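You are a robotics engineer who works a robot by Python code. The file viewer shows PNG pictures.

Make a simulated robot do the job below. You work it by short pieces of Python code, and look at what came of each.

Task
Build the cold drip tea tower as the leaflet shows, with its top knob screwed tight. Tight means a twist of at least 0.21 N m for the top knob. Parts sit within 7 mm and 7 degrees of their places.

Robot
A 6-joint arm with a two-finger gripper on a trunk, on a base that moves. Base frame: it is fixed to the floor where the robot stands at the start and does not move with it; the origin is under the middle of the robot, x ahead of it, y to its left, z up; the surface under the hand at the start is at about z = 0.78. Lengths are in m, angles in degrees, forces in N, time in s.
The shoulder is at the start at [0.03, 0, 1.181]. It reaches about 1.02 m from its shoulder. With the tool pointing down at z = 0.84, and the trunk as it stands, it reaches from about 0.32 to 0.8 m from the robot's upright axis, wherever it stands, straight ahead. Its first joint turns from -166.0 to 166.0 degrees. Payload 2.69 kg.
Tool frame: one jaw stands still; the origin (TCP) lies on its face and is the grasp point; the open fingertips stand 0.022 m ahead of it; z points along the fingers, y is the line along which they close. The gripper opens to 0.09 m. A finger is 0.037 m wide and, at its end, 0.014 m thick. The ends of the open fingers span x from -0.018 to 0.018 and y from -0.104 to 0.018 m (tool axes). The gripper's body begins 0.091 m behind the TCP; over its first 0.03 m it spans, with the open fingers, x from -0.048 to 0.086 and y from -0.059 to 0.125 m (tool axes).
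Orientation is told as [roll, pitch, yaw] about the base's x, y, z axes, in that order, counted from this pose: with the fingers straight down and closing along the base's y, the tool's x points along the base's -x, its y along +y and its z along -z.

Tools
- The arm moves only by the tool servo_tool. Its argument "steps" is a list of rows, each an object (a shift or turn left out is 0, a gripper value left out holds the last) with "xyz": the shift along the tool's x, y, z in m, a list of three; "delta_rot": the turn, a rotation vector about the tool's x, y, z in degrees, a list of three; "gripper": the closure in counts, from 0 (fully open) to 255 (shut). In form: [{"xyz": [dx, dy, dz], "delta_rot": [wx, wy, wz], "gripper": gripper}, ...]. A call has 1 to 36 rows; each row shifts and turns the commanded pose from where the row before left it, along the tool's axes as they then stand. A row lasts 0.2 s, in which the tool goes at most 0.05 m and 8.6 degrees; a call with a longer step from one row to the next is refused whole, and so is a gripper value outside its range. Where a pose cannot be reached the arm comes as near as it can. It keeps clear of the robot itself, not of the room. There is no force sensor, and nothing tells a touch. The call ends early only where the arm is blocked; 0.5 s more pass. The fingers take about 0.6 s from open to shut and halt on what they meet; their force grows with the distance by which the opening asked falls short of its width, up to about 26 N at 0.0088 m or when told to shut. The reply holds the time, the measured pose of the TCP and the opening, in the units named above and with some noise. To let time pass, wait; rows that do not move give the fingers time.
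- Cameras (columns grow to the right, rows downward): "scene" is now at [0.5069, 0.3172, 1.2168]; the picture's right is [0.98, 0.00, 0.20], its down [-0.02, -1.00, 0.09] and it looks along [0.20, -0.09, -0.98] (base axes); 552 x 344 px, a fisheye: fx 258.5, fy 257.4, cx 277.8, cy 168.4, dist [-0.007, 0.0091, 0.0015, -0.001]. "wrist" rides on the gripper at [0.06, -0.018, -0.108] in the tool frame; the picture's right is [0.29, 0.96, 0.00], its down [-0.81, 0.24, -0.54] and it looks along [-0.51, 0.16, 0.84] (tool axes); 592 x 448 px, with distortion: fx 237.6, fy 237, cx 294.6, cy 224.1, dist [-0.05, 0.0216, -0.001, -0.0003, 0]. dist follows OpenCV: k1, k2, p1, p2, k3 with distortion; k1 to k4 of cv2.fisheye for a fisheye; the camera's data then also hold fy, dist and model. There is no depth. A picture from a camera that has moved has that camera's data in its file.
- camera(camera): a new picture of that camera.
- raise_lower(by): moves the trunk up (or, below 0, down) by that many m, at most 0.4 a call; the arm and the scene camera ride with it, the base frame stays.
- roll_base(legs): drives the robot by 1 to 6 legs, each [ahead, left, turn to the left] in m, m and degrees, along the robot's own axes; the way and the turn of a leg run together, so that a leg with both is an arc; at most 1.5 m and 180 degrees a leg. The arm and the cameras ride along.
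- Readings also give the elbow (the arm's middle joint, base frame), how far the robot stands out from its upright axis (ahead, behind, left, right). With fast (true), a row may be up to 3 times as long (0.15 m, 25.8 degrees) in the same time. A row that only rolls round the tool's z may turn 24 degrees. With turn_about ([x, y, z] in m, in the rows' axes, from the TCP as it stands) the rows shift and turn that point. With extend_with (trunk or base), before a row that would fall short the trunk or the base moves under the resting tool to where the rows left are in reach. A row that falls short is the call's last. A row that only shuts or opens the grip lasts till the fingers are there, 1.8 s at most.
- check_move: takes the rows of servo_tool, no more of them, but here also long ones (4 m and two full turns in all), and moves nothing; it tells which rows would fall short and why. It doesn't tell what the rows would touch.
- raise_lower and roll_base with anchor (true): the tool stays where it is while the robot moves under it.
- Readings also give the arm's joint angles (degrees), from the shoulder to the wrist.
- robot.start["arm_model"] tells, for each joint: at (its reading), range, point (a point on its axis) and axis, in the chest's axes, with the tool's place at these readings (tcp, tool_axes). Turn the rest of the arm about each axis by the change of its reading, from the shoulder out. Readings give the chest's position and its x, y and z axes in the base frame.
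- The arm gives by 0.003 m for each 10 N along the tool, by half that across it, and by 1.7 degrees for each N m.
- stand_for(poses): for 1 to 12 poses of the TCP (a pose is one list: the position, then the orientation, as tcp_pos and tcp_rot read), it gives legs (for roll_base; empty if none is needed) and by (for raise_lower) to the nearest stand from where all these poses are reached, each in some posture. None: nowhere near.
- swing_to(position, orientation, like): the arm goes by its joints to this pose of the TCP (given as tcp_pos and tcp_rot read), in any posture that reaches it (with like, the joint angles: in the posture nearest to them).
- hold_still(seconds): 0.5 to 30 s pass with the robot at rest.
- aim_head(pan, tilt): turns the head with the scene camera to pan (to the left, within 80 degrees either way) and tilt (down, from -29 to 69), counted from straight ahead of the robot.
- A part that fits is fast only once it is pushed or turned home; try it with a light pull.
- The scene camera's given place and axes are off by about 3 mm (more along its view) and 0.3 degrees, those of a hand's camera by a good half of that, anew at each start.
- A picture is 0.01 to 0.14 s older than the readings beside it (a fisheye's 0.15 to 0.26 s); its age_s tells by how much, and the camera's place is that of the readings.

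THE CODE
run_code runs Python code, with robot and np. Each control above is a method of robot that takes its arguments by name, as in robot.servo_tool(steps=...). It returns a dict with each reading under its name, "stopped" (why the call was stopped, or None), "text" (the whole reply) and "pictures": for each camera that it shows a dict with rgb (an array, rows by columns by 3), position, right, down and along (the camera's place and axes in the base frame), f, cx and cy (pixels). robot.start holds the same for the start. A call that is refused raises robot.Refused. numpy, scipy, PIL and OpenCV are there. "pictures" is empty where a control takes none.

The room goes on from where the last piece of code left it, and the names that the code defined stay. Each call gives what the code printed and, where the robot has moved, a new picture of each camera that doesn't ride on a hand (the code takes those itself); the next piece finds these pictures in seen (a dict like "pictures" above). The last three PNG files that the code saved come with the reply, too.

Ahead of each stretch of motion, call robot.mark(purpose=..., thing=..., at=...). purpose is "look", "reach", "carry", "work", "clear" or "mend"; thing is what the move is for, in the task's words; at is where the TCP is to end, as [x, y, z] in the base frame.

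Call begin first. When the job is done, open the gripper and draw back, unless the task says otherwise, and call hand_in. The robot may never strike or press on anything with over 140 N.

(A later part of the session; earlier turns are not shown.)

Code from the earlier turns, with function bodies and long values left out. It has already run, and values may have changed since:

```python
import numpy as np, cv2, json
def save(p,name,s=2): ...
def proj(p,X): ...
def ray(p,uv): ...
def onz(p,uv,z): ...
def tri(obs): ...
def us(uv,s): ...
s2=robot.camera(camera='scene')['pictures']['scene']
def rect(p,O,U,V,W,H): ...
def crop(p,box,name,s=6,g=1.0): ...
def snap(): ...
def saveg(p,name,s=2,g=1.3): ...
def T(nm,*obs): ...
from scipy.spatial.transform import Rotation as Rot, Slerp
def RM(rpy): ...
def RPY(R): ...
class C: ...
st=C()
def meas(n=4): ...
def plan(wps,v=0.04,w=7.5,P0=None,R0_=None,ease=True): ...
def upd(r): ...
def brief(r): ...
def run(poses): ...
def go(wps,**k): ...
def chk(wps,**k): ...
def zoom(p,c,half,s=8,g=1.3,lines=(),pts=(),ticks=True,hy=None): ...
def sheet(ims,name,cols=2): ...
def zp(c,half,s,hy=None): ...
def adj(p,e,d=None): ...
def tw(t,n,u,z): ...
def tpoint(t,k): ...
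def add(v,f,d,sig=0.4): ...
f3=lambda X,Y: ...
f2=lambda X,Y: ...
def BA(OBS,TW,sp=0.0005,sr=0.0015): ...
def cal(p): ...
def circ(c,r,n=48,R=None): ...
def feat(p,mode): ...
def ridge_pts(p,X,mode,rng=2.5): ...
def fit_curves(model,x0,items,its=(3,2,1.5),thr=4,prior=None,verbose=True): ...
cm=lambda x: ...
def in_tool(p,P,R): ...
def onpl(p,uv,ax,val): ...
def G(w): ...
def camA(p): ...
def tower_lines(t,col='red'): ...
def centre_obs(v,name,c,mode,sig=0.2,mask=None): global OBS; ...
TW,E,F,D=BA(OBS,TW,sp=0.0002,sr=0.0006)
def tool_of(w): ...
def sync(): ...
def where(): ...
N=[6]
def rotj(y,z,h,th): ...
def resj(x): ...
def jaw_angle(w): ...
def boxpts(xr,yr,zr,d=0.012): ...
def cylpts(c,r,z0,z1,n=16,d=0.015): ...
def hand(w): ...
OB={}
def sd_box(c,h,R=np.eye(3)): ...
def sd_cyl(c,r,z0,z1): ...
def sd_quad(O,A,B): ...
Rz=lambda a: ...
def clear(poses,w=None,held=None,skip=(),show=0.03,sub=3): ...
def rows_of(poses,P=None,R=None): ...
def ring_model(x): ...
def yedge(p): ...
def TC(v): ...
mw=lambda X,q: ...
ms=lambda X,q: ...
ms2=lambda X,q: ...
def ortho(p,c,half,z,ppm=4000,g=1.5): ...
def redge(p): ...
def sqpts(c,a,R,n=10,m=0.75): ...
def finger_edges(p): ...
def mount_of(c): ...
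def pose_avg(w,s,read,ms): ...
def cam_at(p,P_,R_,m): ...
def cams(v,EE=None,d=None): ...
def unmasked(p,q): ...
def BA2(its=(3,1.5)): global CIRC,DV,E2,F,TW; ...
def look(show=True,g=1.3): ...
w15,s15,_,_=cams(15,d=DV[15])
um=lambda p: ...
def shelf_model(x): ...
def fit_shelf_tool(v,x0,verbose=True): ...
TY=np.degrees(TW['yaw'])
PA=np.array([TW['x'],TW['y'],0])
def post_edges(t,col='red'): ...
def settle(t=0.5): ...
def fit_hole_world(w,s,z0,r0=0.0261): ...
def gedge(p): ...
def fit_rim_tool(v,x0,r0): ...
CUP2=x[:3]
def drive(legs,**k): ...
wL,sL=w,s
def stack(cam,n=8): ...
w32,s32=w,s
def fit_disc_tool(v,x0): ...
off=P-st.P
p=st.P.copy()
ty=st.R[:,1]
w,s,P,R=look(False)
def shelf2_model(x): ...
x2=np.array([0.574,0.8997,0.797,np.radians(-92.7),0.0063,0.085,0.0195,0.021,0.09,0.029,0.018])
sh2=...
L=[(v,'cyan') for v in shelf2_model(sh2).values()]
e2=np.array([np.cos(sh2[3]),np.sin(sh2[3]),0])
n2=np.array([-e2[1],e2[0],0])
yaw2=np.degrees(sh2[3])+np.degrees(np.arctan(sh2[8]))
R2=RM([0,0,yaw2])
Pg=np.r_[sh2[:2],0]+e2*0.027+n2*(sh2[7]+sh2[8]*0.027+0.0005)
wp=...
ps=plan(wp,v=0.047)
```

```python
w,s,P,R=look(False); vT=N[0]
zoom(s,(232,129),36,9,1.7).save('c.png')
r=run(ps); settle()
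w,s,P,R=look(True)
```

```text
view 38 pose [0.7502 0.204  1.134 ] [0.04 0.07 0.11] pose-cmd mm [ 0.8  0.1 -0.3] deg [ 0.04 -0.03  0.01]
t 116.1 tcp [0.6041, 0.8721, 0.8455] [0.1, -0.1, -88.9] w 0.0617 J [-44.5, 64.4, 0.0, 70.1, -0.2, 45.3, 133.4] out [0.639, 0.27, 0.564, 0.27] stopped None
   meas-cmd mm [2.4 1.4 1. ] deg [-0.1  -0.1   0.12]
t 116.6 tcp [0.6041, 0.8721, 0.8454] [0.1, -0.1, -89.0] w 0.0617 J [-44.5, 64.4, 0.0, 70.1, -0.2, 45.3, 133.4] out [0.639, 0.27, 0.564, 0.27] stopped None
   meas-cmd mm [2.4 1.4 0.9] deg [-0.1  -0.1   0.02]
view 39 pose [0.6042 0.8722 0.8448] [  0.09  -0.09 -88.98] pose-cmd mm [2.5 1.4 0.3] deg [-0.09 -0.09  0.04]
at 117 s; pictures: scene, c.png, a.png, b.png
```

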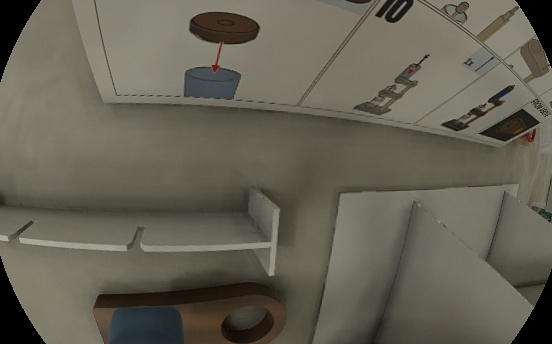

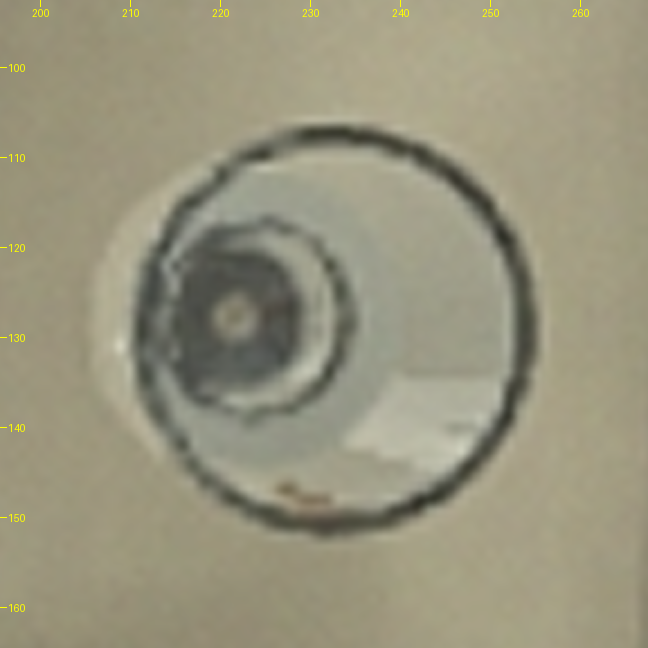

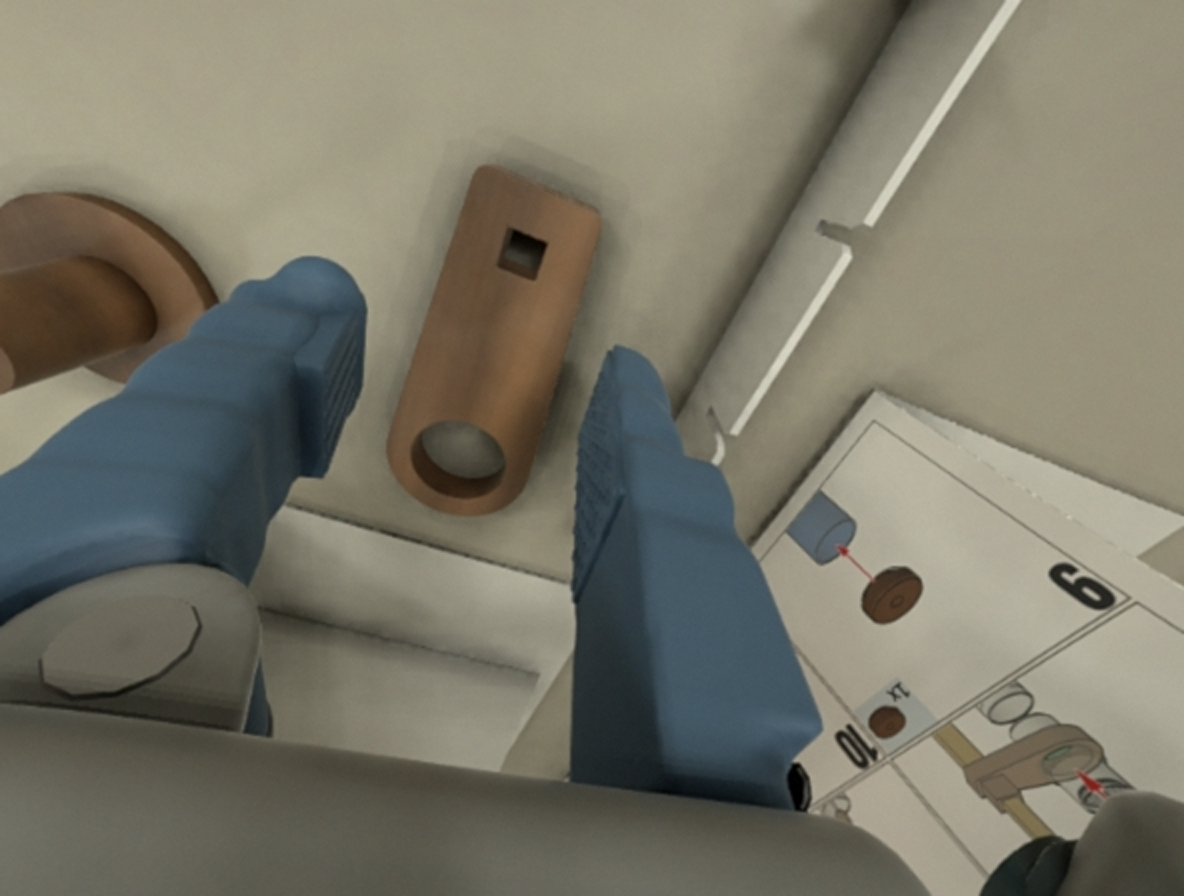

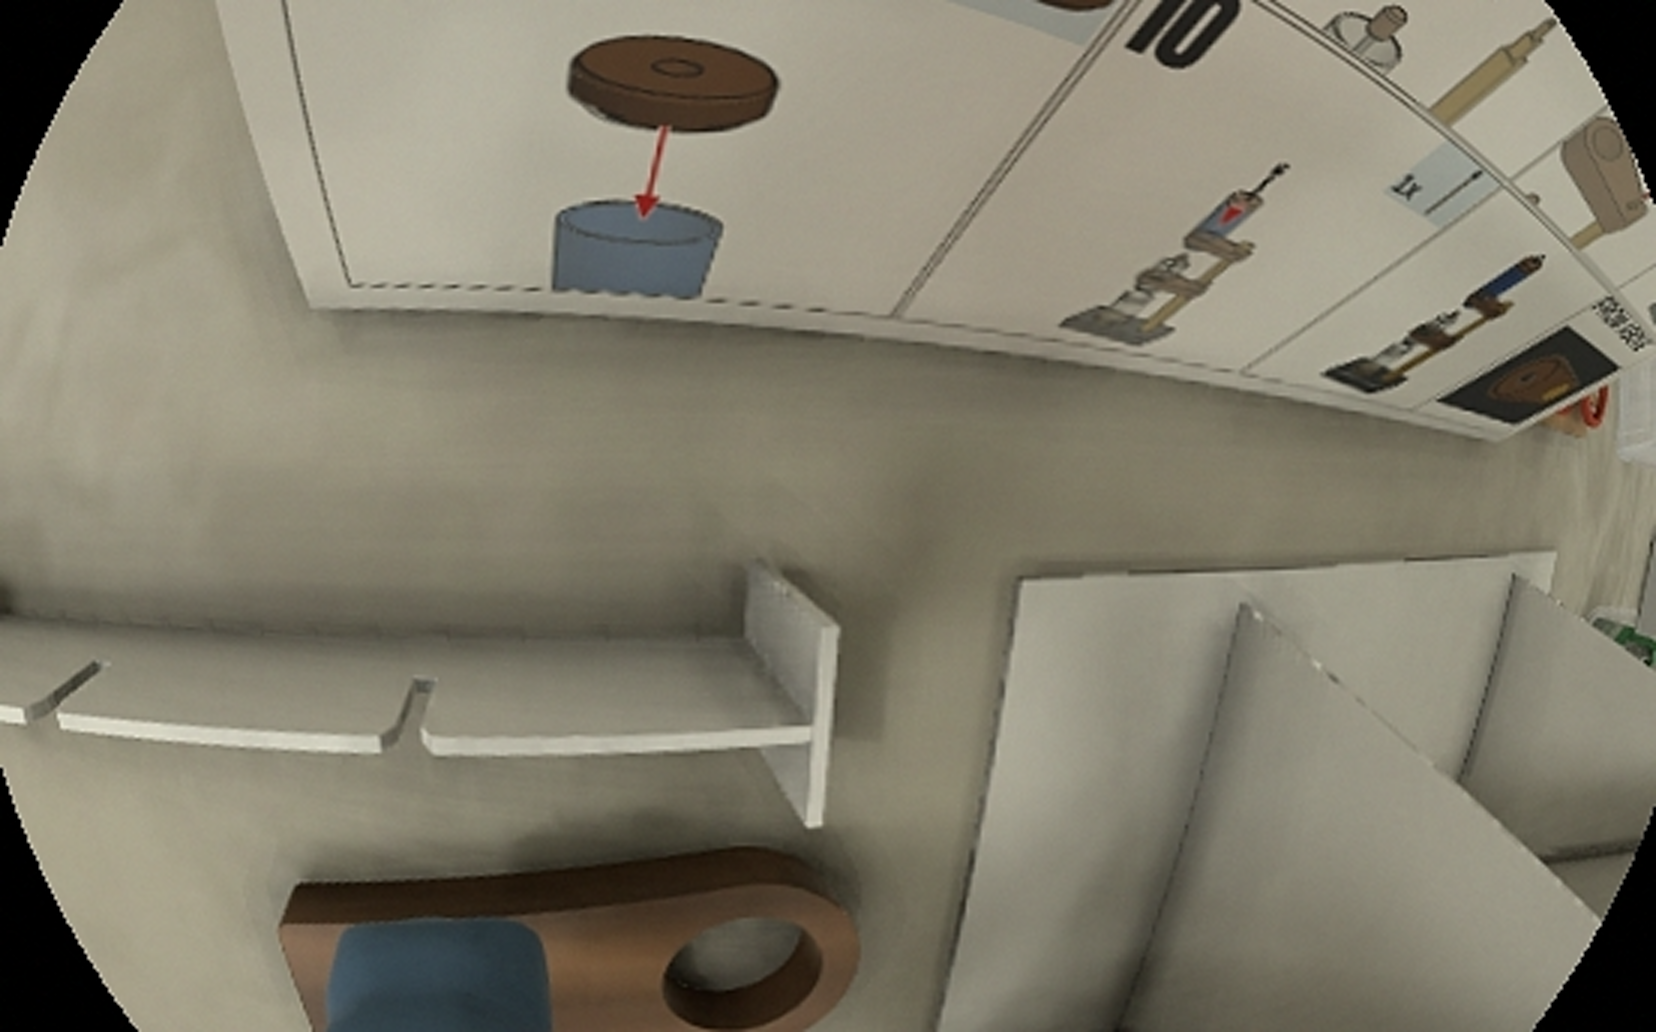

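```python
def shelf2_model(x):
    R_=Rz(np.degrees(x[3])); M={'h'+k:v for k,v in sqpts(x[:3],x[4],R_).items()}
    c=np.array(x[:3])+R_@[x[5],0,0]; M['c']=circ(c,x[6]); 
    u=np.linspace(-0.01,0.075,16)
    for sg in(1,-1): M['s%+d'%sg]=np.stack([u,sg*(x[7]+x[8]*u),0*u],1)@R_.T+x[:3]
    M['sb']=M['s+1']-[0,0,x[11]]
    a=np.linspace(-1.5,1.5,24); M['o']=np.stack([x[9]*np.cos(a),x[9]*np.sin(a),0*a],1)@R_.T+c
    M['e']=np.stack([-x[10]+0*a,a*0.01,0*a],1)@R_.T+x[:3]
    b=np.linspace(-0.9,0.9,14); M['cb']=np.stack([x[6]*np.cos(b),x[6]*np.sin(b),0*b-x[11]],1)@R_.T+c
    return M
it=[(w,k,'cedge',um(w)) for k in('c','h+x','h-x','h+y','h-y','e','s+1','s-1','o','cb')]+[(s,k,'cedge',um(s)) for k in('c','s+1','sb','o')]+[(w32,k,'cedge',um(w32)) for k in('c','s+1')]
sh2,d=fit_curves(shelf2_model,np.r_[sh2[:2],0.796,sh2[3:11],0.015],it,its=(3,2,1.2))
print(np.degrees(sh2[3]),'table z',sh2[2]-sh2[11]); L=[(v,'cyan') for v in shelf2_model(sh2).values()]
sheet([zoom(w,(248,170),70,5,1.6,L,hy=95),zoom(s,(190,300),105,5,1.8,L,hy=44)],'a.png')
```

```text
fit [ 0.5732  0.8987  0.7938 -1.6381  0.0065  0.0853  0.0192  0.0218  0.0859
  0.0289  0.0214  0.0153] med|r| 0.2 n [46, 10, 10, 10, 10, 22, 15, 16, 24, 14, 39, 9, 16, 17, 29, 16]
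-93.85611935350624 table z 0.7784660156857796
at 117 s; pictures: none, as the robot has not moved
```

```python
e2=np.array([np.cos(sh2[3]),np.sin(sh2[3]),0]); n2=np.array([-e2[1],e2[0],0])
yaw2=np.degrees(sh2[3])+np.degrees(np.arctan(sh2[8])); print(yaw2)
Pg=np.r_[sh2[:2],0]+e2*0.027+n2*(sh2[7]+sh2[8]*0.027+0.0006); Pg[2]=0.7948+0.0103
off=P-st.P; print(Pg,R.T@(Pg-P))
pg=Pg-off
r=go([(pg+st.R[:,1]*0.003+[0,0,0.012],None,None,0.015),(pg,None,None,0.006),(None,None,255),(None,None,255)])
w,s,P,R=look(False); zg=P[2]
def fit_shelf2_tool(v,x0,verbose=True,keys=('c','h+x','h-x','h+y','h-y','e','o','s+1','s-1')):
    w,s,P,R=cams(v); wt=in_tool(w,P,R); stl=in_tool(s,P,R)
    M0=shelf2_model(np.r_[0,0,0,0,sh2[4],0.0849,sh2[6:]*0.996]); B0=np.array([[-1,0,0],[0,1,0],[0,0,-1.]])
    def model(x):
        R_=Rot.from_rotvec(x[3:6]).as_matrix()@B0; M={k:v@R_.T+x[:3] for k,v in M0.items()}; M['B']=np.array([x[:3]+R_@[0,0,-0.015]]); M['R']=R_; return M
    items=[(wt,k,'cedge',um(wt)) for k in keys]
    x,d=fit_curves(model,x0,items,its=(3,2,1.2),verbose=verbose)
    if verbose: print('rot deg (tool axes)',np.degrees(x[3:]),'hole bottom',model(x)['B'][0])
    return x,model,wt,stl
h0=R.T@(np.r_[sh2[:2],0.7948]-P)
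x,model,wt,stl=fit_shelf2_tool(N[0],np.r_[h0,0,0,np.radians(4.9)])
robot.mark(purpose='carry',thing='upper shelf',at=[0.773,-0.324,1.066])
r=go([(st.P+[0,0,0.03],None,None,0.012)])
w,s,P,R=look(False)
x,model,wt,stl=fit_shelf2_tool(N[0],x)
L=[(v,'cyan') for k,v in model(x).items() if k not in 'R']
zoom(wt,(245,195),75,6,1.6,L,hy=110).save('a.png')
```

```text
-88.94586359030563
[0.596  0.8701 0.8051] [-0.0019 -0.0083  0.0397]
t 118.8 tcp [0.5952, 0.8685, 0.805] [-0.1, -0.2, -89.0] w 0.0499 J [-44.8, 67.8, 0.0, 70.1, -0.2, 42.0, 133.7] out [0.63, 0.27, 0.562, 0.27] stopped None
   meas-cmd mm [ 1.7 -0.1  0.2] deg [-0.2   0.1   0.02]
view 40 pose [0.5953 0.8688 0.8049] [ -0.13  -0.22 -88.97] pose-cmd mm [1.8 0.1 0.2] deg [-0.22  0.12  0.05]
fit [ 0.0299 -0.0213  0.0098 -0.0034  0.0044  0.0861] med|r| 0.18 n [48, 10, 10, 10, 10, 24, 24, 7, 8]
rot deg (tool axes) [-0.1923  0.2498  4.9332] hole bottom [ 0.0299 -0.0213  0.0248]
t 119.9 tcp [0.5959, 0.8693, 0.8341] [-0.2, -0.3, -89.0] w 0.0499 J [-44.9, 64.7, 0.0, 71.7, -0.2, 43.8, 133.8] out [0.63, 0.27, 0.562, 0.27] stopped None
   meas-cmd mm [ 2.4  0.7 -0.7] deg [-0.3   0.19  0.02]
view 41 pose [0.5952 0.8692 0.8344] [ -0.17  -0.34 -88.98] pose-cmd mm [ 1.6  0.6 -0.4] deg [-0.34  0.17  0.04]
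fit [ 0.0297 -0.0212  0.0105  0.0029 -0.0008  0.0872] med|r| 0.12 n [46, 10, 10, 8, 7, 17, 24, 8, 12]
rot deg (tool axes) [ 0.1664 -0.0463  4.9956] hole bottom [ 0.0297 -0.0212  0.0255]
at 120 s; pictures: scene, a.png
```

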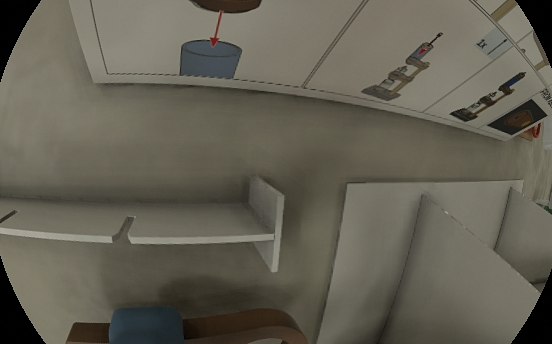

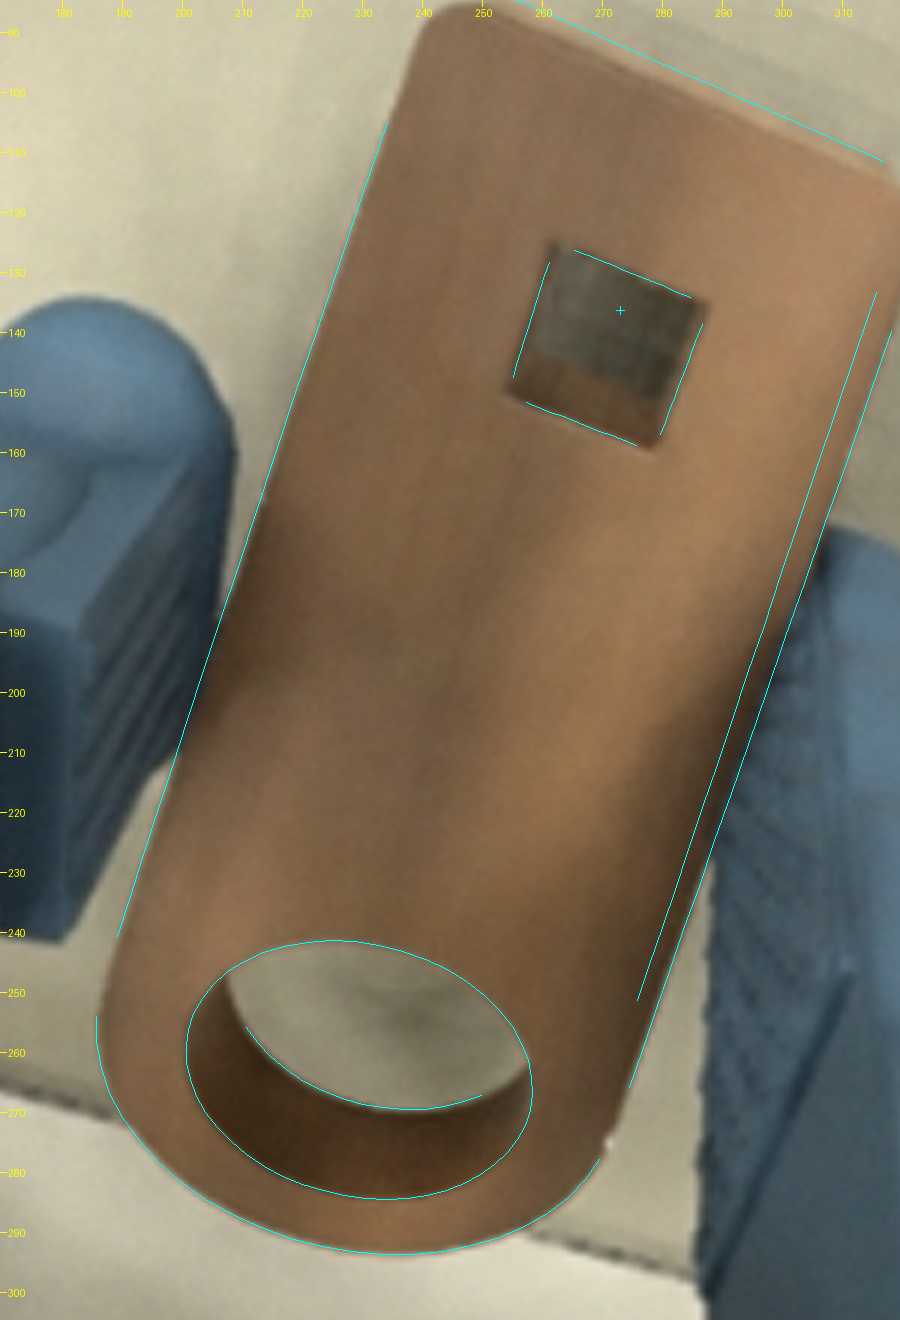

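```python
M=model(x); Rsh=M['R']; HB2=M['B'][0].copy(); x_sh2=x.copy()
held=np.concatenate([M[k] for k in('s+1','s-1','o','e')]); held=np.r_[held,held+[0,0,0.015]]
wp=[(st.P+[0,0.005,0.20],None),([0.60,0.84,1.125],RM([0,0,-75])),([0.62,0.66,1.14],RM([0,0,-35]))]
ps=plan(wp,v=0.047); clear(ps,0.05,held); r=run(ps)
r=drive([[0,-0.48,0]])
Rt2=Rz(TY+90)@Rsh.T; print(RPY(Rt2))
Rt2=RM([0,0,RPY(Rt2)[2]])
Pa=PA+[0,0,1.0725+0.010]-Rt2@HB2
wp=[([0.72,-0.17,1.145],RM([0,0,62])),(Pa+[-0.008,0.015,0.02],Rt2),(Pa,Rt2,None,0.012)]
ps=plan(wp,v=0.045); clear(ps,0.05,held); chk(wp)
```

```text
14 rows; clear mm: []
t 123.1 tcp [0.6216, 0.6613, 1.1403] [0.1, -0.2, -35.1] w 0.0493 J [-28.0, 27.0, 0.0, 91.6, -0.2, 61.1, 62.9] out [0.662, 0.27, 0.386, 0.27] stopped None
   meas-cmd mm [1.6 1.3 0.3] deg [-0.03 -0.22 -0.1 ]
[0.0821, -0.0907, -0.4] None
t 126.0 tcp [0.6196, 0.1737, 1.1389] [-0.1, -0.3, -35.4] w 0.0493 J [-28.1, 27.0, 0.0, 91.6, -0.3, 61.1, 63.1] out [0.662, 0.27, 0.387, 0.27] stopped None
   meas-cmd mm [0. 0. 0.] deg [0. 0. 0.]
[ 0.1682  0.039  91.2854]
20 rows; clear mm: [('held/post3', 18, 19), ('fixed/post3', 22, 19)]
every row is in reach
at 126 s; pictures: scene
```

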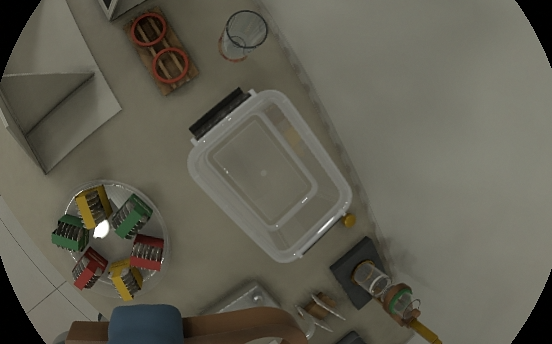

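```python
w,s,P,R=look(False); vT2=N[0]
x,model,wt,stl=fit_shelf2_tool(N[0],x)
if np.abs(x[:3]-x_sh2[:3]).max()<0.004 and np.abs(x[3:]-x_sh2[3:]).max()<0.06:
    M=model(x); Rsh=M['R']; HB2=M['B'][0].copy()
    Rt2=Rz(TY+90)@Rsh.T; print(RPY(Rt2)); Pa=PA+[0,0,1.0725+0.010]-Rt2@HB2
    wp=[([0.72,-0.17,1.145],RM([0,0,62])),(Pa+[-0.008,0.015,0.02],Rt2),(Pa,Rt2,None,0.012)]
    r=go(wp,v=0.045); settle()
    w,s,P,R=look(False)
    x,model,wt,stl=fit_shelf2_tool(N[0],x,keys=('c','h+x','h+y','h-y','e','o','s+1','s-1'))
L=[(v,'cyan') for k,v in model(x).items() if k not in 'R']
tl=[((l-P)@R,c) for l,c in tower_lines(TW)[3:5]+[(circ(tw(TW,0,0,1.072),0.0034),'red')]]
zoom(wt,(245,180),75,6,1.6,L+tl,hy=120).save('a.png')
hb=P+R@model(x)['B'][0]; print('hole bottom',hb,'offset mm',(hb-PA)[:2]*1000)
```

```text
view 42 pose [0.6194 0.1733 1.1396] [ -0.09  -0.26 -35.36] pose-cmd mm [-0.2 -0.4  0.7] deg [0.03 0.02 0.04]
fit [ 0.0297 -0.0212  0.0105 -0.0056 -0.0012  0.0867] med|r| 0.13 n [46, 10, 10, 3, 1, 20, 23, 9, 12]
rot deg (tool axes) [-0.32   -0.0668  4.9687] hole bottom [ 0.0297 -0.0211  0.0255]
[-0.3167  0.0806 91.2583]
t 131.1 tcp [0.7743, -0.3243, 1.1049] [-0.2, 0.1, 91.3] w 0.0493 J [19.1, 47.5, 0.0, 60.5, 0.0, 71.4, -110.7] out [0.762, 0.27, 0.27, 0.315] stopped None
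   meas-cmd mm [ 0.4 -1.1 -3. ] deg [-0.02  0.12  0.04]
t 131.6 tcp [0.7744, -0.3245, 1.105] [-0.2, 0.1, 91.3] w 0.0493 J [19.1, 47.5, 0.0, 60.5, 0.1, 71.4, -110.7] out [0.762, 0.27, 0.27, 0.315] stopped None
   meas-cmd mm [ 0.5 -1.3 -2.9] deg [-0.02  0.12  0.04]
view 43 pose [ 0.7741 -0.3245  1.1056] [-0.29  0.08 91.29] pose-cmd mm [ 0.2 -1.3 -2.2] deg [-0.    0.02  0.03]
fit [ 0.0297 -0.021   0.0097 -0.0039  0.0045  0.0873] med|r| 0.2 n [48, 10, 10, 6, 24, 24, 8, 11]
rot deg (tool axes) [-0.2233  0.26    5.0042] hole bottom [ 0.0298 -0.021   0.0247]
hole bottom [ 0.7958 -0.3538  1.0811] offset mm [ 0.0257 -1.3892]
at 132 s; pictures: scene, a.png
```

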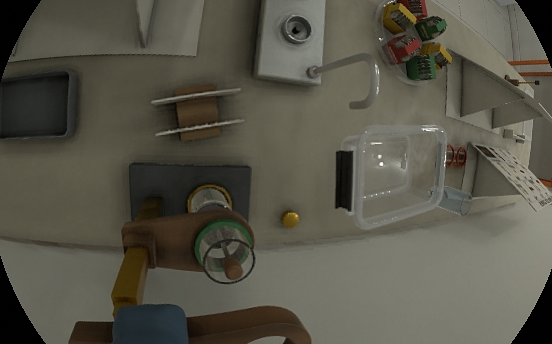

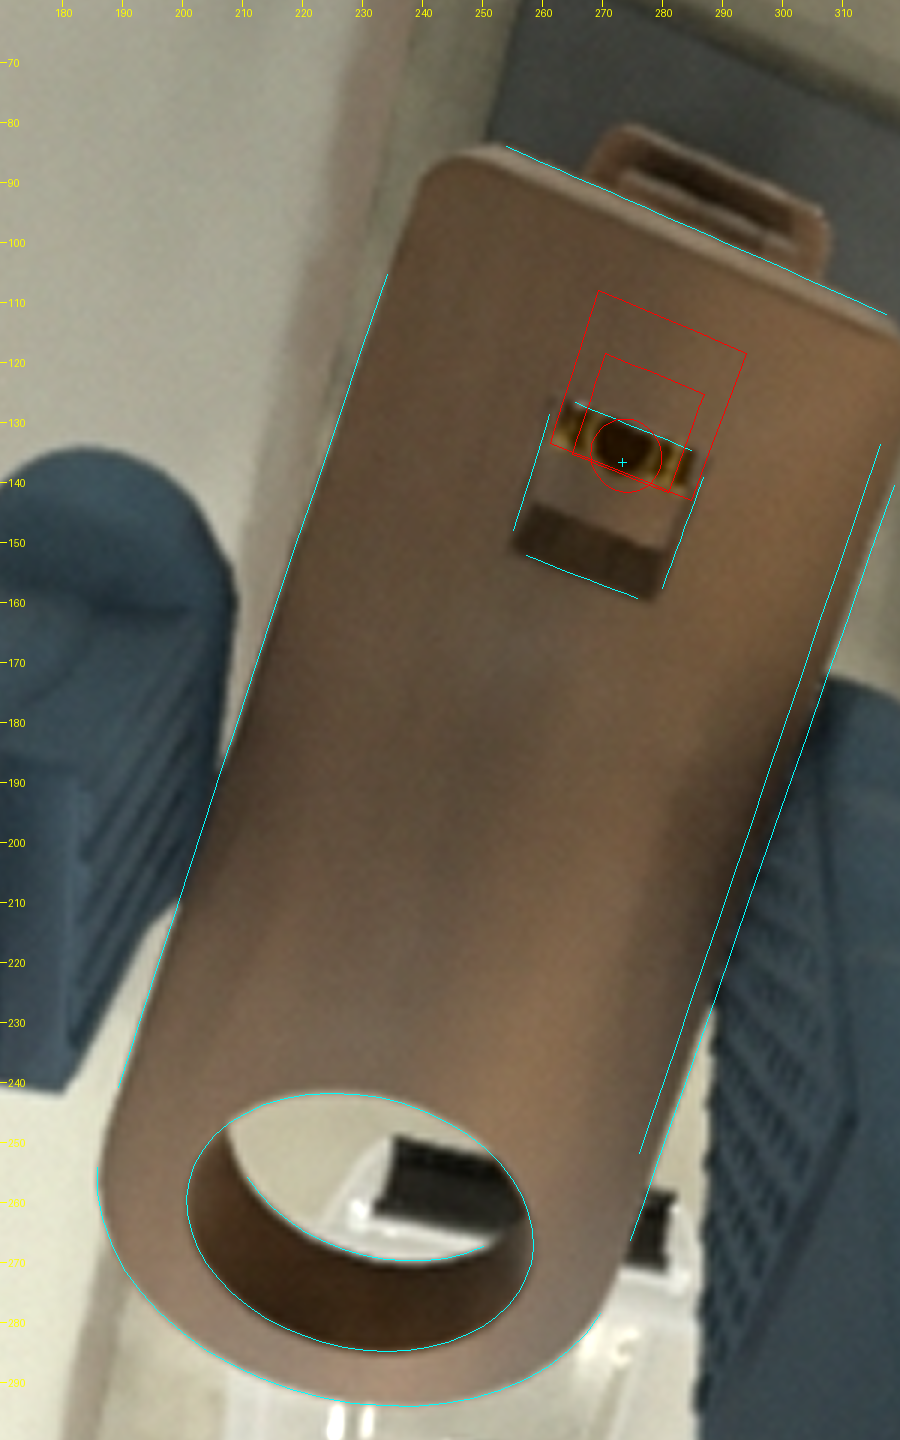

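```python
p=st.P+np.array([0.0,0.001,0])
r=go([(p+[0,0,-0.006],None,None,0.007),(p+[0,0,-0.0215],None,None,0.008)]); settle()
w,s,P,R=look(False)
x,model,wt,stl=fit_shelf2_tool(N[0],x,keys=('c','h+x','h+y','h-y','e','o','s+1','s-1'))
M=model(x); L=[(v,'cyan') for k,v in M.items() if k not in 'R']
hb=P+R@M['B'][0]; print('hole bottom',hb,'offset mm',(hb-PA)[:2]*1000)
zs=(R.T@(tw(TW,0,0,1.072)-P))[2]
tl=[((l-P)@R,c) for l,c in tower_lines(TW)[3:5]]+[(circ([*x[:2],zs],0.0034),'yellow')]
zoom(wt,(271,142),24,24,2.2,L+tl).save('a.png')
zoom(s,(135,290),45,9,2.0,tower_lines(TW)[2:5]).save('b.png')
```

```text
t 132.7 tcp [0.7749, -0.3247, 1.0862] [-0.2, 0.1, 91.3] w 0.0493 J [19.0, 48.5, 0.0, 62.0, 0.1, 69.0, -110.7] out [0.762, 0.27, 0.27, 0.315] stopped None
   meas-cmd mm [ 1.  -2.5 -0.2] deg [-0.02  0.12  0.04]
t 133.2 tcp [0.7751, -0.3247, 1.0865] [-0.2, 0.1, 91.3] w 0.0493 J [19.0, 48.5, 0.0, 62.0, 0.1, 69.0, -110.7] out [0.762, 0.27, 0.27, 0.315] stopped None
   meas-cmd mm [ 1.2 -2.5  0.1] deg [-0.02  0.12  0.04]
view 44 pose [ 0.7742 -0.3241  1.0859] [-0.3   0.09 91.24] pose-cmd mm [ 0.3 -1.9 -0.5] deg [-0.01  0.02 -0.02]
fit [ 0.0296 -0.0212  0.0103 -0.002  -0.0005  0.0852] med|r| 0.19 n [48, 10, 9, 7, 24, 24, 9, 11]
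rot deg (tool axes) [-0.1156 -0.0287  4.8799] hole bottom [ 0.0296 -0.0212  0.0253]
hole bottom [ 0.7961 -0.3533  1.0607] offset mm [ 0.3371 -0.8542]
at 133 s; pictures: scene, a.png, b.png
```

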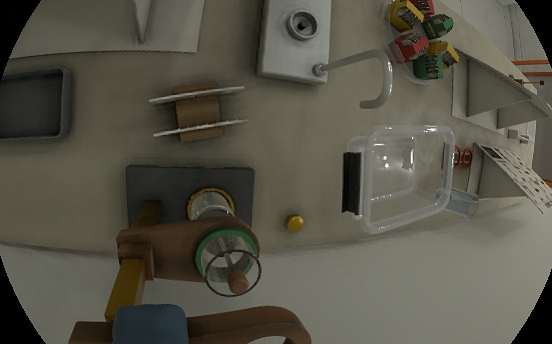

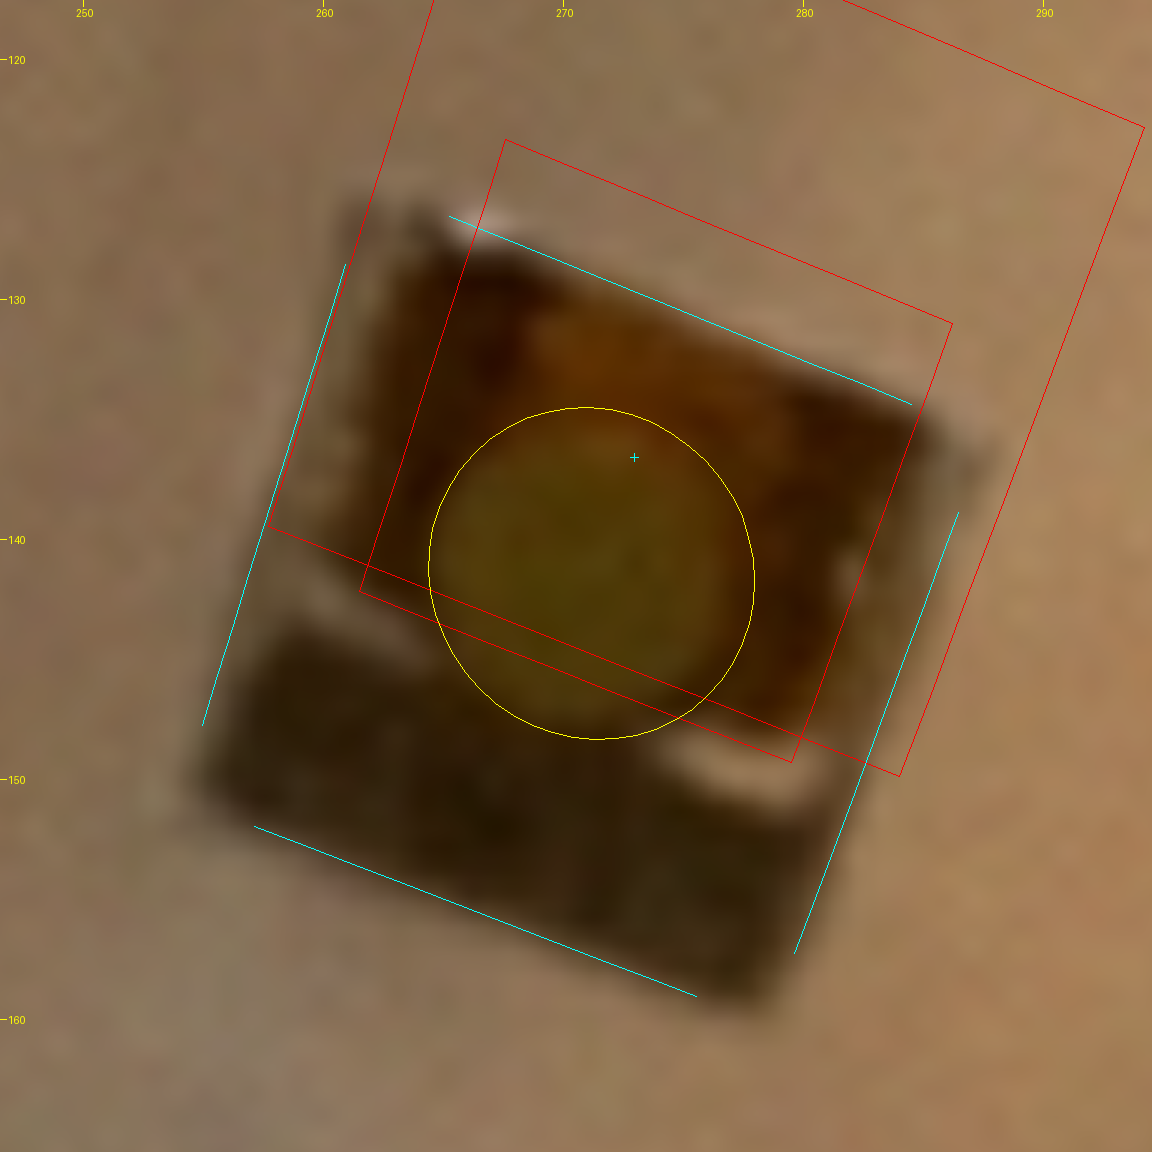

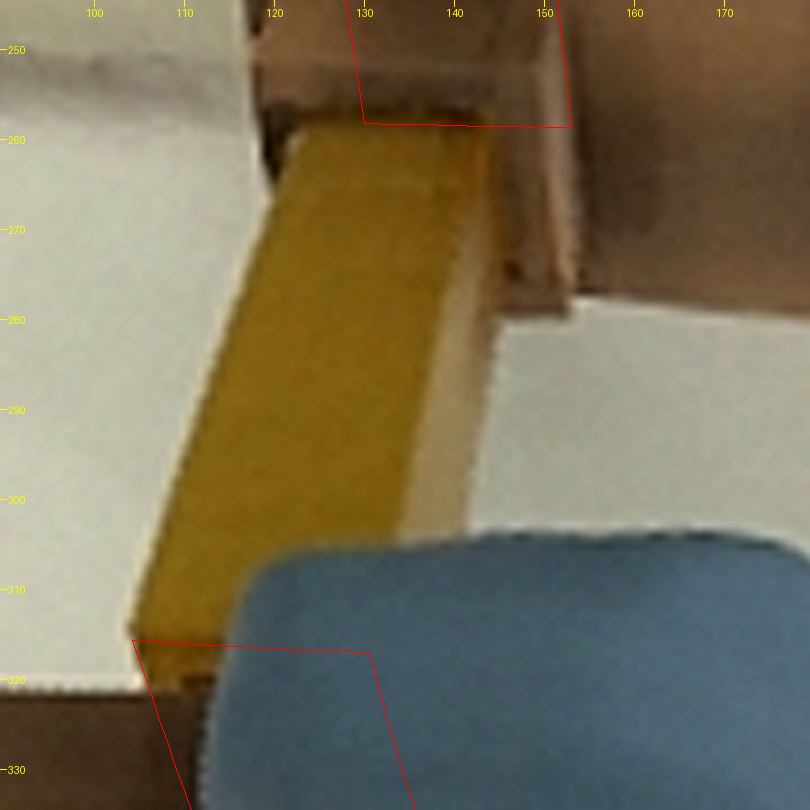

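```python
off=P-st.P; p=st.P+np.array([0.0001,0,0])
r=go([(p+[0,0,-0.009],None,None,0.003)])
print('lag',(st.mP-st.P-off)*1000)
if (st.mP-st.P-off)[2]<0.002:
    r=go([(p+[0,0,-0.0215],None,None,0.0042)])
w,s,P,R=look(False); print('lag',(P-st.P-off)*1000)
x,model,wt,stl=fit_shelf2_tool(N[0],x,keys=('c','h+x','h+y','h-y','e','o','s+1','s-1'))
hb=P+R@model(x)['B'][0]; print('hole bottom',hb,'offset mm',(hb-PA)[:2]*1000)
sheet([zoom(wt,(271,142),30,12,2.2),zoom(s,(135,300),40,9,2.0)],'c.png')
```

```text
t 134.2 tcp [0.7737, -0.3244, 1.0769] [-0.2, 0.1, 91.2] w 0.0493 J [19.0, 49.0, 0.0, 62.4, 0.0, 68.0, -110.6] out [0.762, 0.27, 0.27, 0.314] stopped None
   meas-cmd mm [-0.3 -2.2 -0.5] deg [-0.02  0.12 -0.06]
lag [-0.5763 -0.305   0.0318]
t 135.1 tcp [0.7735, -0.3238, 1.0675] [-0.6, 0.2, 91.3] w 0.0493 J [19.0, 49.3, 0.0, 63.5, 0.0, 66.3, -110.7] out [0.762, 0.27, 0.27, 0.314] stopped None
   meas-cmd mm [-0.5 -1.6  2.6] deg [-0.11 -0.29  0.04]
view 45 pose [ 0.7737 -0.3232  1.0669] [-0.63  0.26 91.31] pose-cmd mm [-0.3 -1.   2. ] deg [-0.17 -0.32  0.06]
lag [-0.5526  0.8985  2.5327]
fit [ 0.0296 -0.0213  0.0111 -0.0056 -0.008   0.0839] med|r| 0.18 n [49, 6, 5, 1, 18, 24, 9, 12]
rot deg (tool axes) [-0.3198 -0.4571  4.8073] hole bottom [ 0.0295 -0.0212  0.0261]
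hole bottom [ 0.7959 -0.3523  1.0412] offset mm [0.1387 0.1373]
at 135 s; pictures: scene, c.png
```

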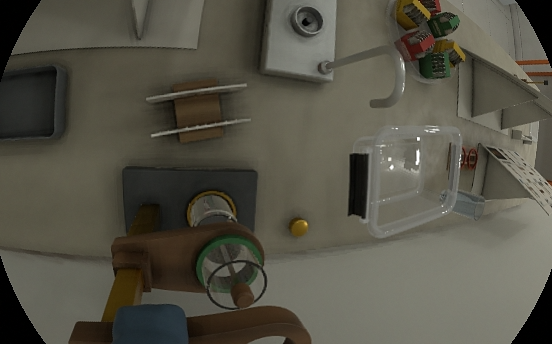

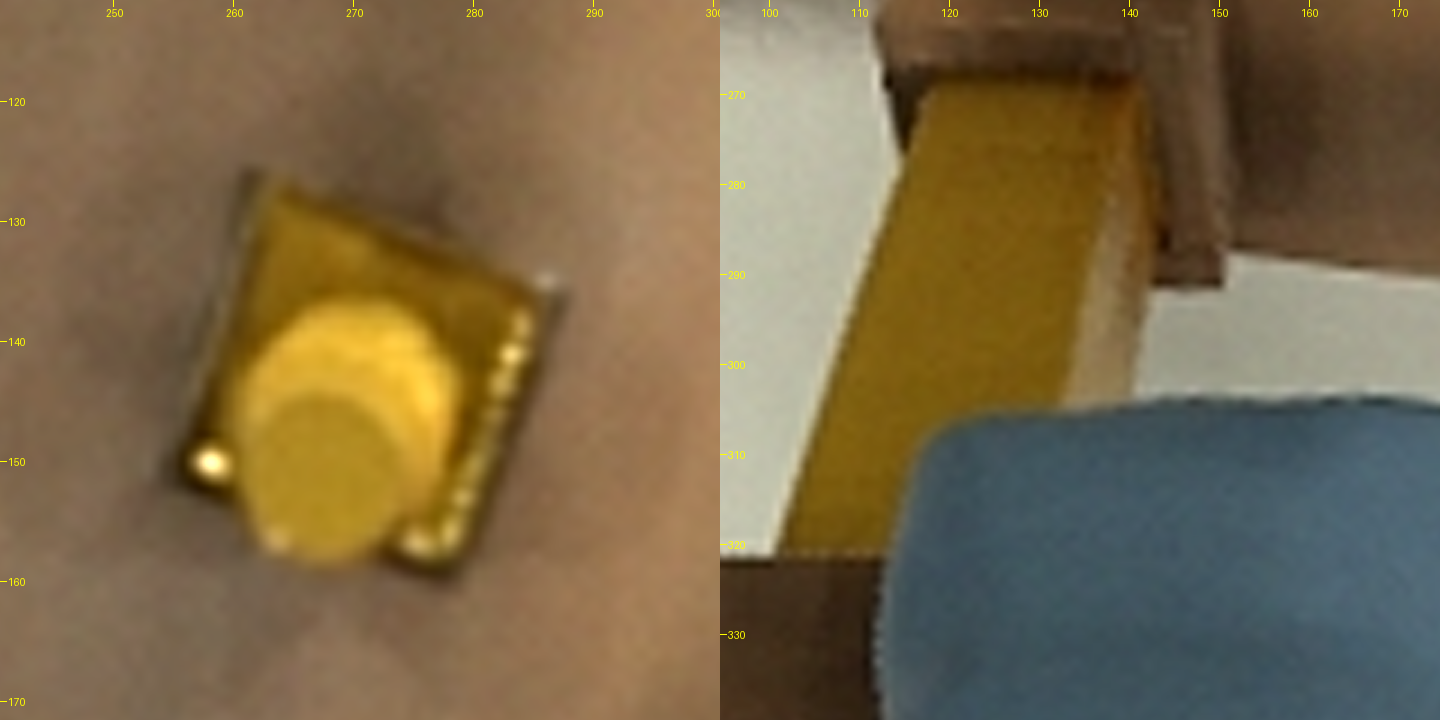

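```python
robot.mark(purpose='clear',thing='upper shelf',at=[0.77,-0.32,1.115])
p=st.P.copy(); ty=st.R[:,1]
r=go([(p+[0,0,0.002],None,None),(None,None,G(0.06)),(p+ty*0.003+[0,0,0.006],None,None),(p+ty*0.004+[0,0,0.045],None,None,0.02)])
w,s,P,R=look(False)
it=[(w,k,'cedge',um(w)) for k in('c','e','o','s+1','s-1')]
def m2(x):
    M0=shelf2_model(np.r_[0,0,0,0,sh2[4],0.0849,sh2[6:]*0.996]); R_=Rot.from_rotvec(x[3:6]).as_matrix()@Rz(TY+90)
    return {k:v@R_.T+x[:3] for k,v in M0.items()}
xs,d=fit_curves(m2,[*PA[:2],1.0564,0,0,0],it,its=(4,2.5,1.2)); print('tilt deg',np.degrees(xs[3:]),'round hole',m2(xs)['c'][:-1].mean(0))
zoom(w,(250,170),70,6,1.6,[(v,'cyan') for k,v in m2(xs).items() if k in('c','e','o','s+1','s-1')],hy=100).save('a.png')
# room corner: vertical line seen from two places
def az(p,uv): d=ray(p,uv); return p['position'][:2],d[:2]/np.linalg.norm(d[:2])
a=[az(w15,us((0,78),2)),az(w15,us((90,92),2))]; b=[az(cal(s2),us((1040,812),3)),az(cal(s2),us((1063,900),3))]
for (o1,d1),(o2,d2) in zip(a,b):
    t=np.linalg.solve(np.stack([d1,-d2],1),o2-o1); print('corner',o1+d1*t[0])
s13_=cams(13)[1]; w13_=cams(13)[0]; s36=cams(36)[1]; s45=cams(45)[1]
K0=np.array([0.8457,-0.1263]); L=[(circ([*K0,0.782],0.0145),'cyan'),(circ([*K0,0.797],0.0145),'red')]
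sheet([zoom(p_,proj(p_,[*K0,0.79])[0],30,10,1.8,L) for p_ in(s13_,w13_,s45,cams(7)[1])],'b.png')
```

```text
t 136.8 tcp [0.7706, -0.3244, 1.1081] [-0.5, -0.3, 91.3] w 0.0603 J [19.2, 46.9, 0.0, 61.3, 0.5, 71.2, -111.1] out [0.769, 0.27, 0.27, 0.315] stopped None
   meas-cmd mm [ 0.6 -2.1 -1.7] deg [ 0.38 -0.17  0.04]
view 46 pose [ 0.7709 -0.324   1.1088] [-0.52 -0.28 91.31] pose-cmd mm [ 0.9 -1.8 -1.1] deg [ 0.37 -0.19  0.05]
fit [ 0.7967 -0.3533  1.0566 -0.0428  0.0167 -0.0011] med|r| 0.19 n [47, 24, 23, 16, 16]
tilt deg [-2.4509  0.9582 -0.0603] round hole [ 0.8023 -0.2686  1.0529]
corner [ 0.8637 -0.9043]
corner [ 0.8648 -0.9061]
at 137 s; pictures: scene, a.png, b.png
```

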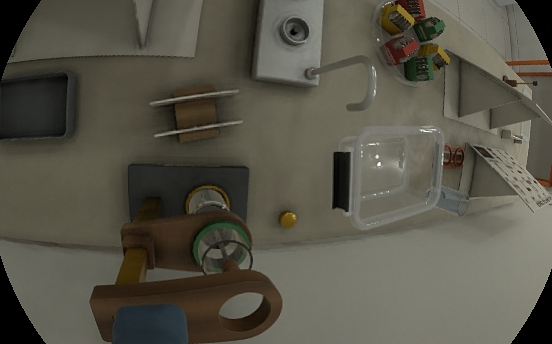

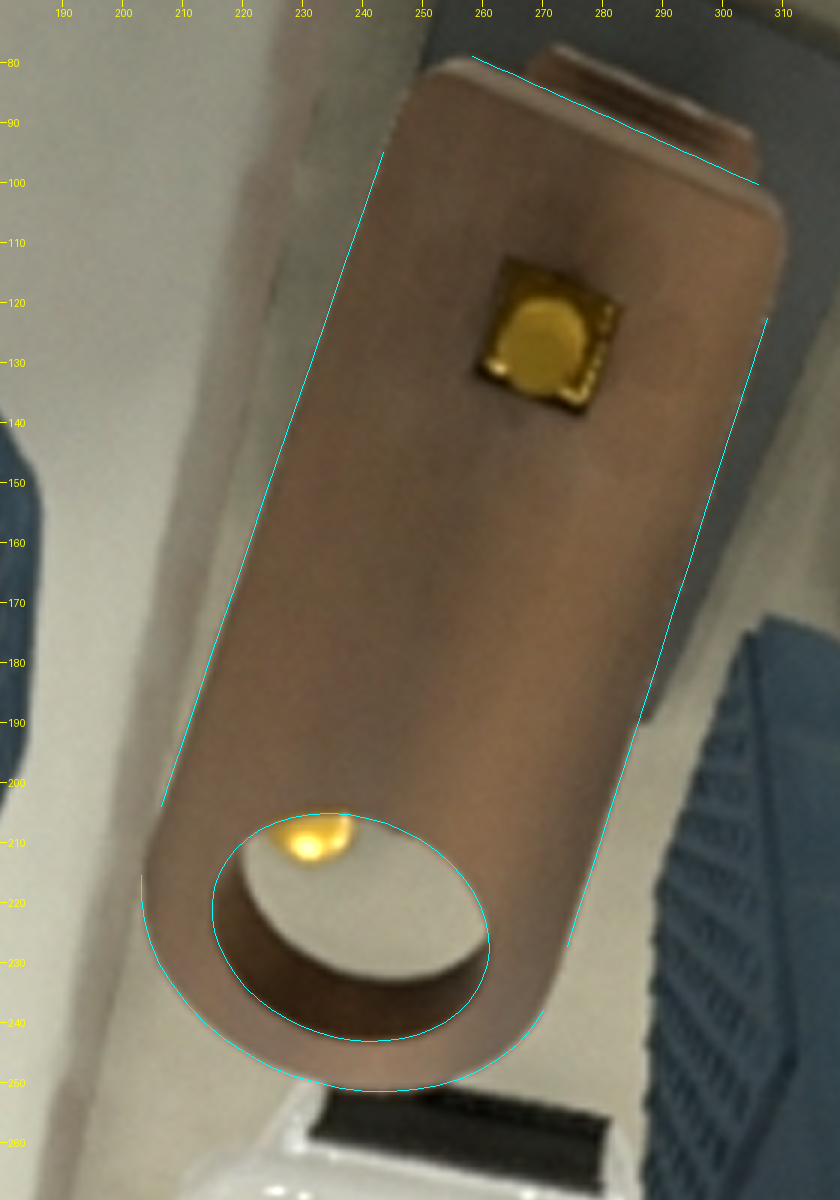

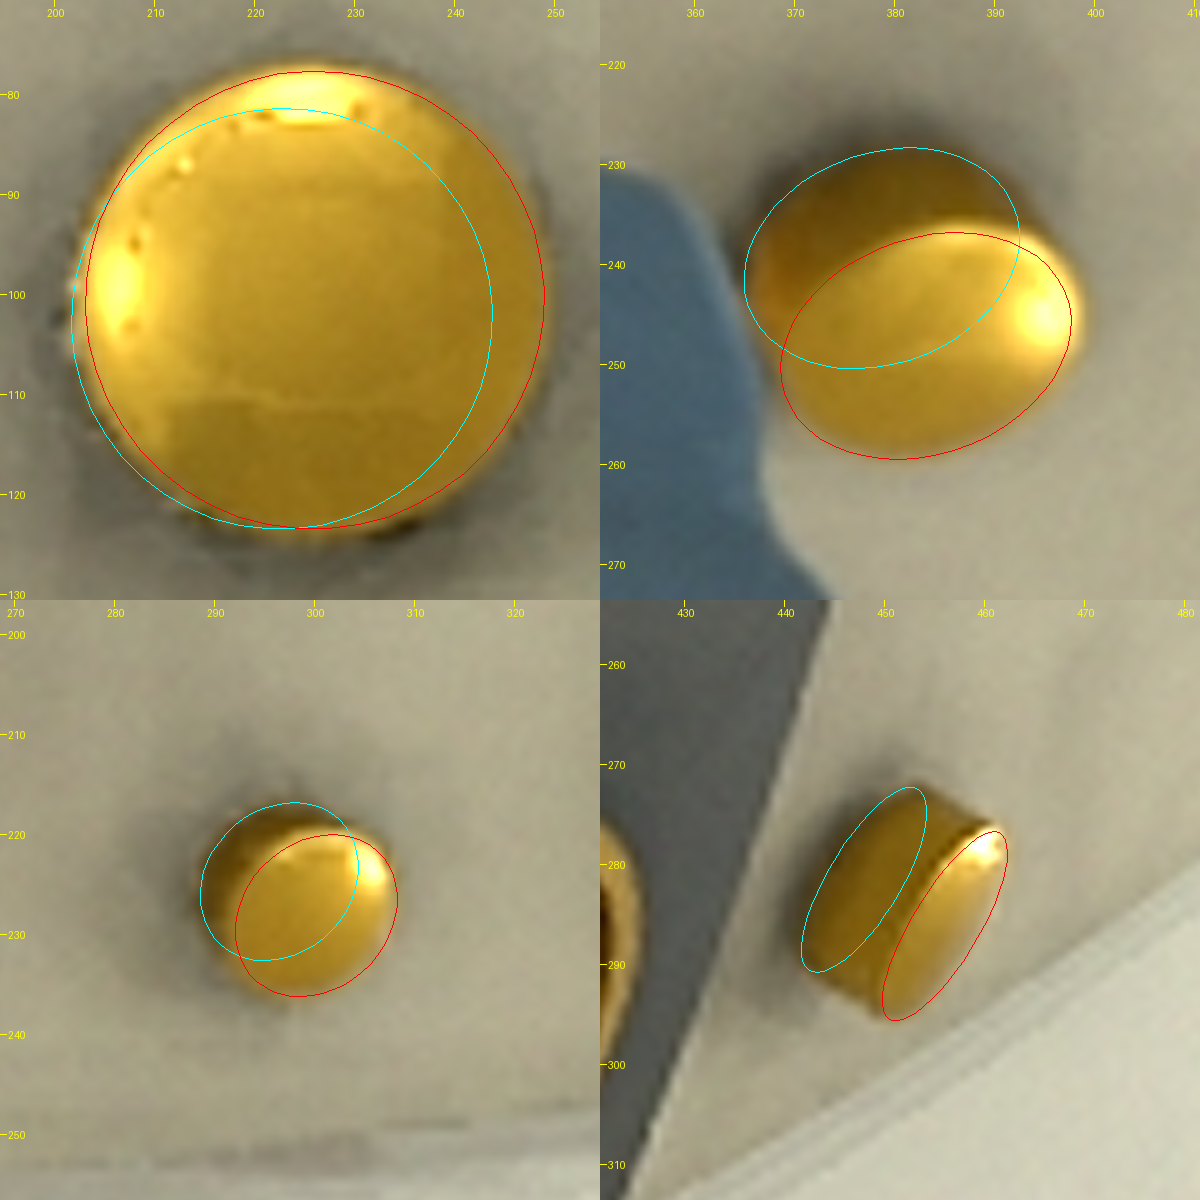

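```python
s46=s; s38=cams(38)[1]; s42=cams(42)[1]; s37=cams(37)[1]
zoom(s46,(385,175),70,8,1.6).save('a.png'); zoom(s37,(175,50),70,8,1.6,hy=50).save('b.png'); zoom(cams(4)[1],(292,70),65,8,1.6,hy=50).save('c.png')
```

```text
at 137 s; pictures: a.png, b.png, c.png
```

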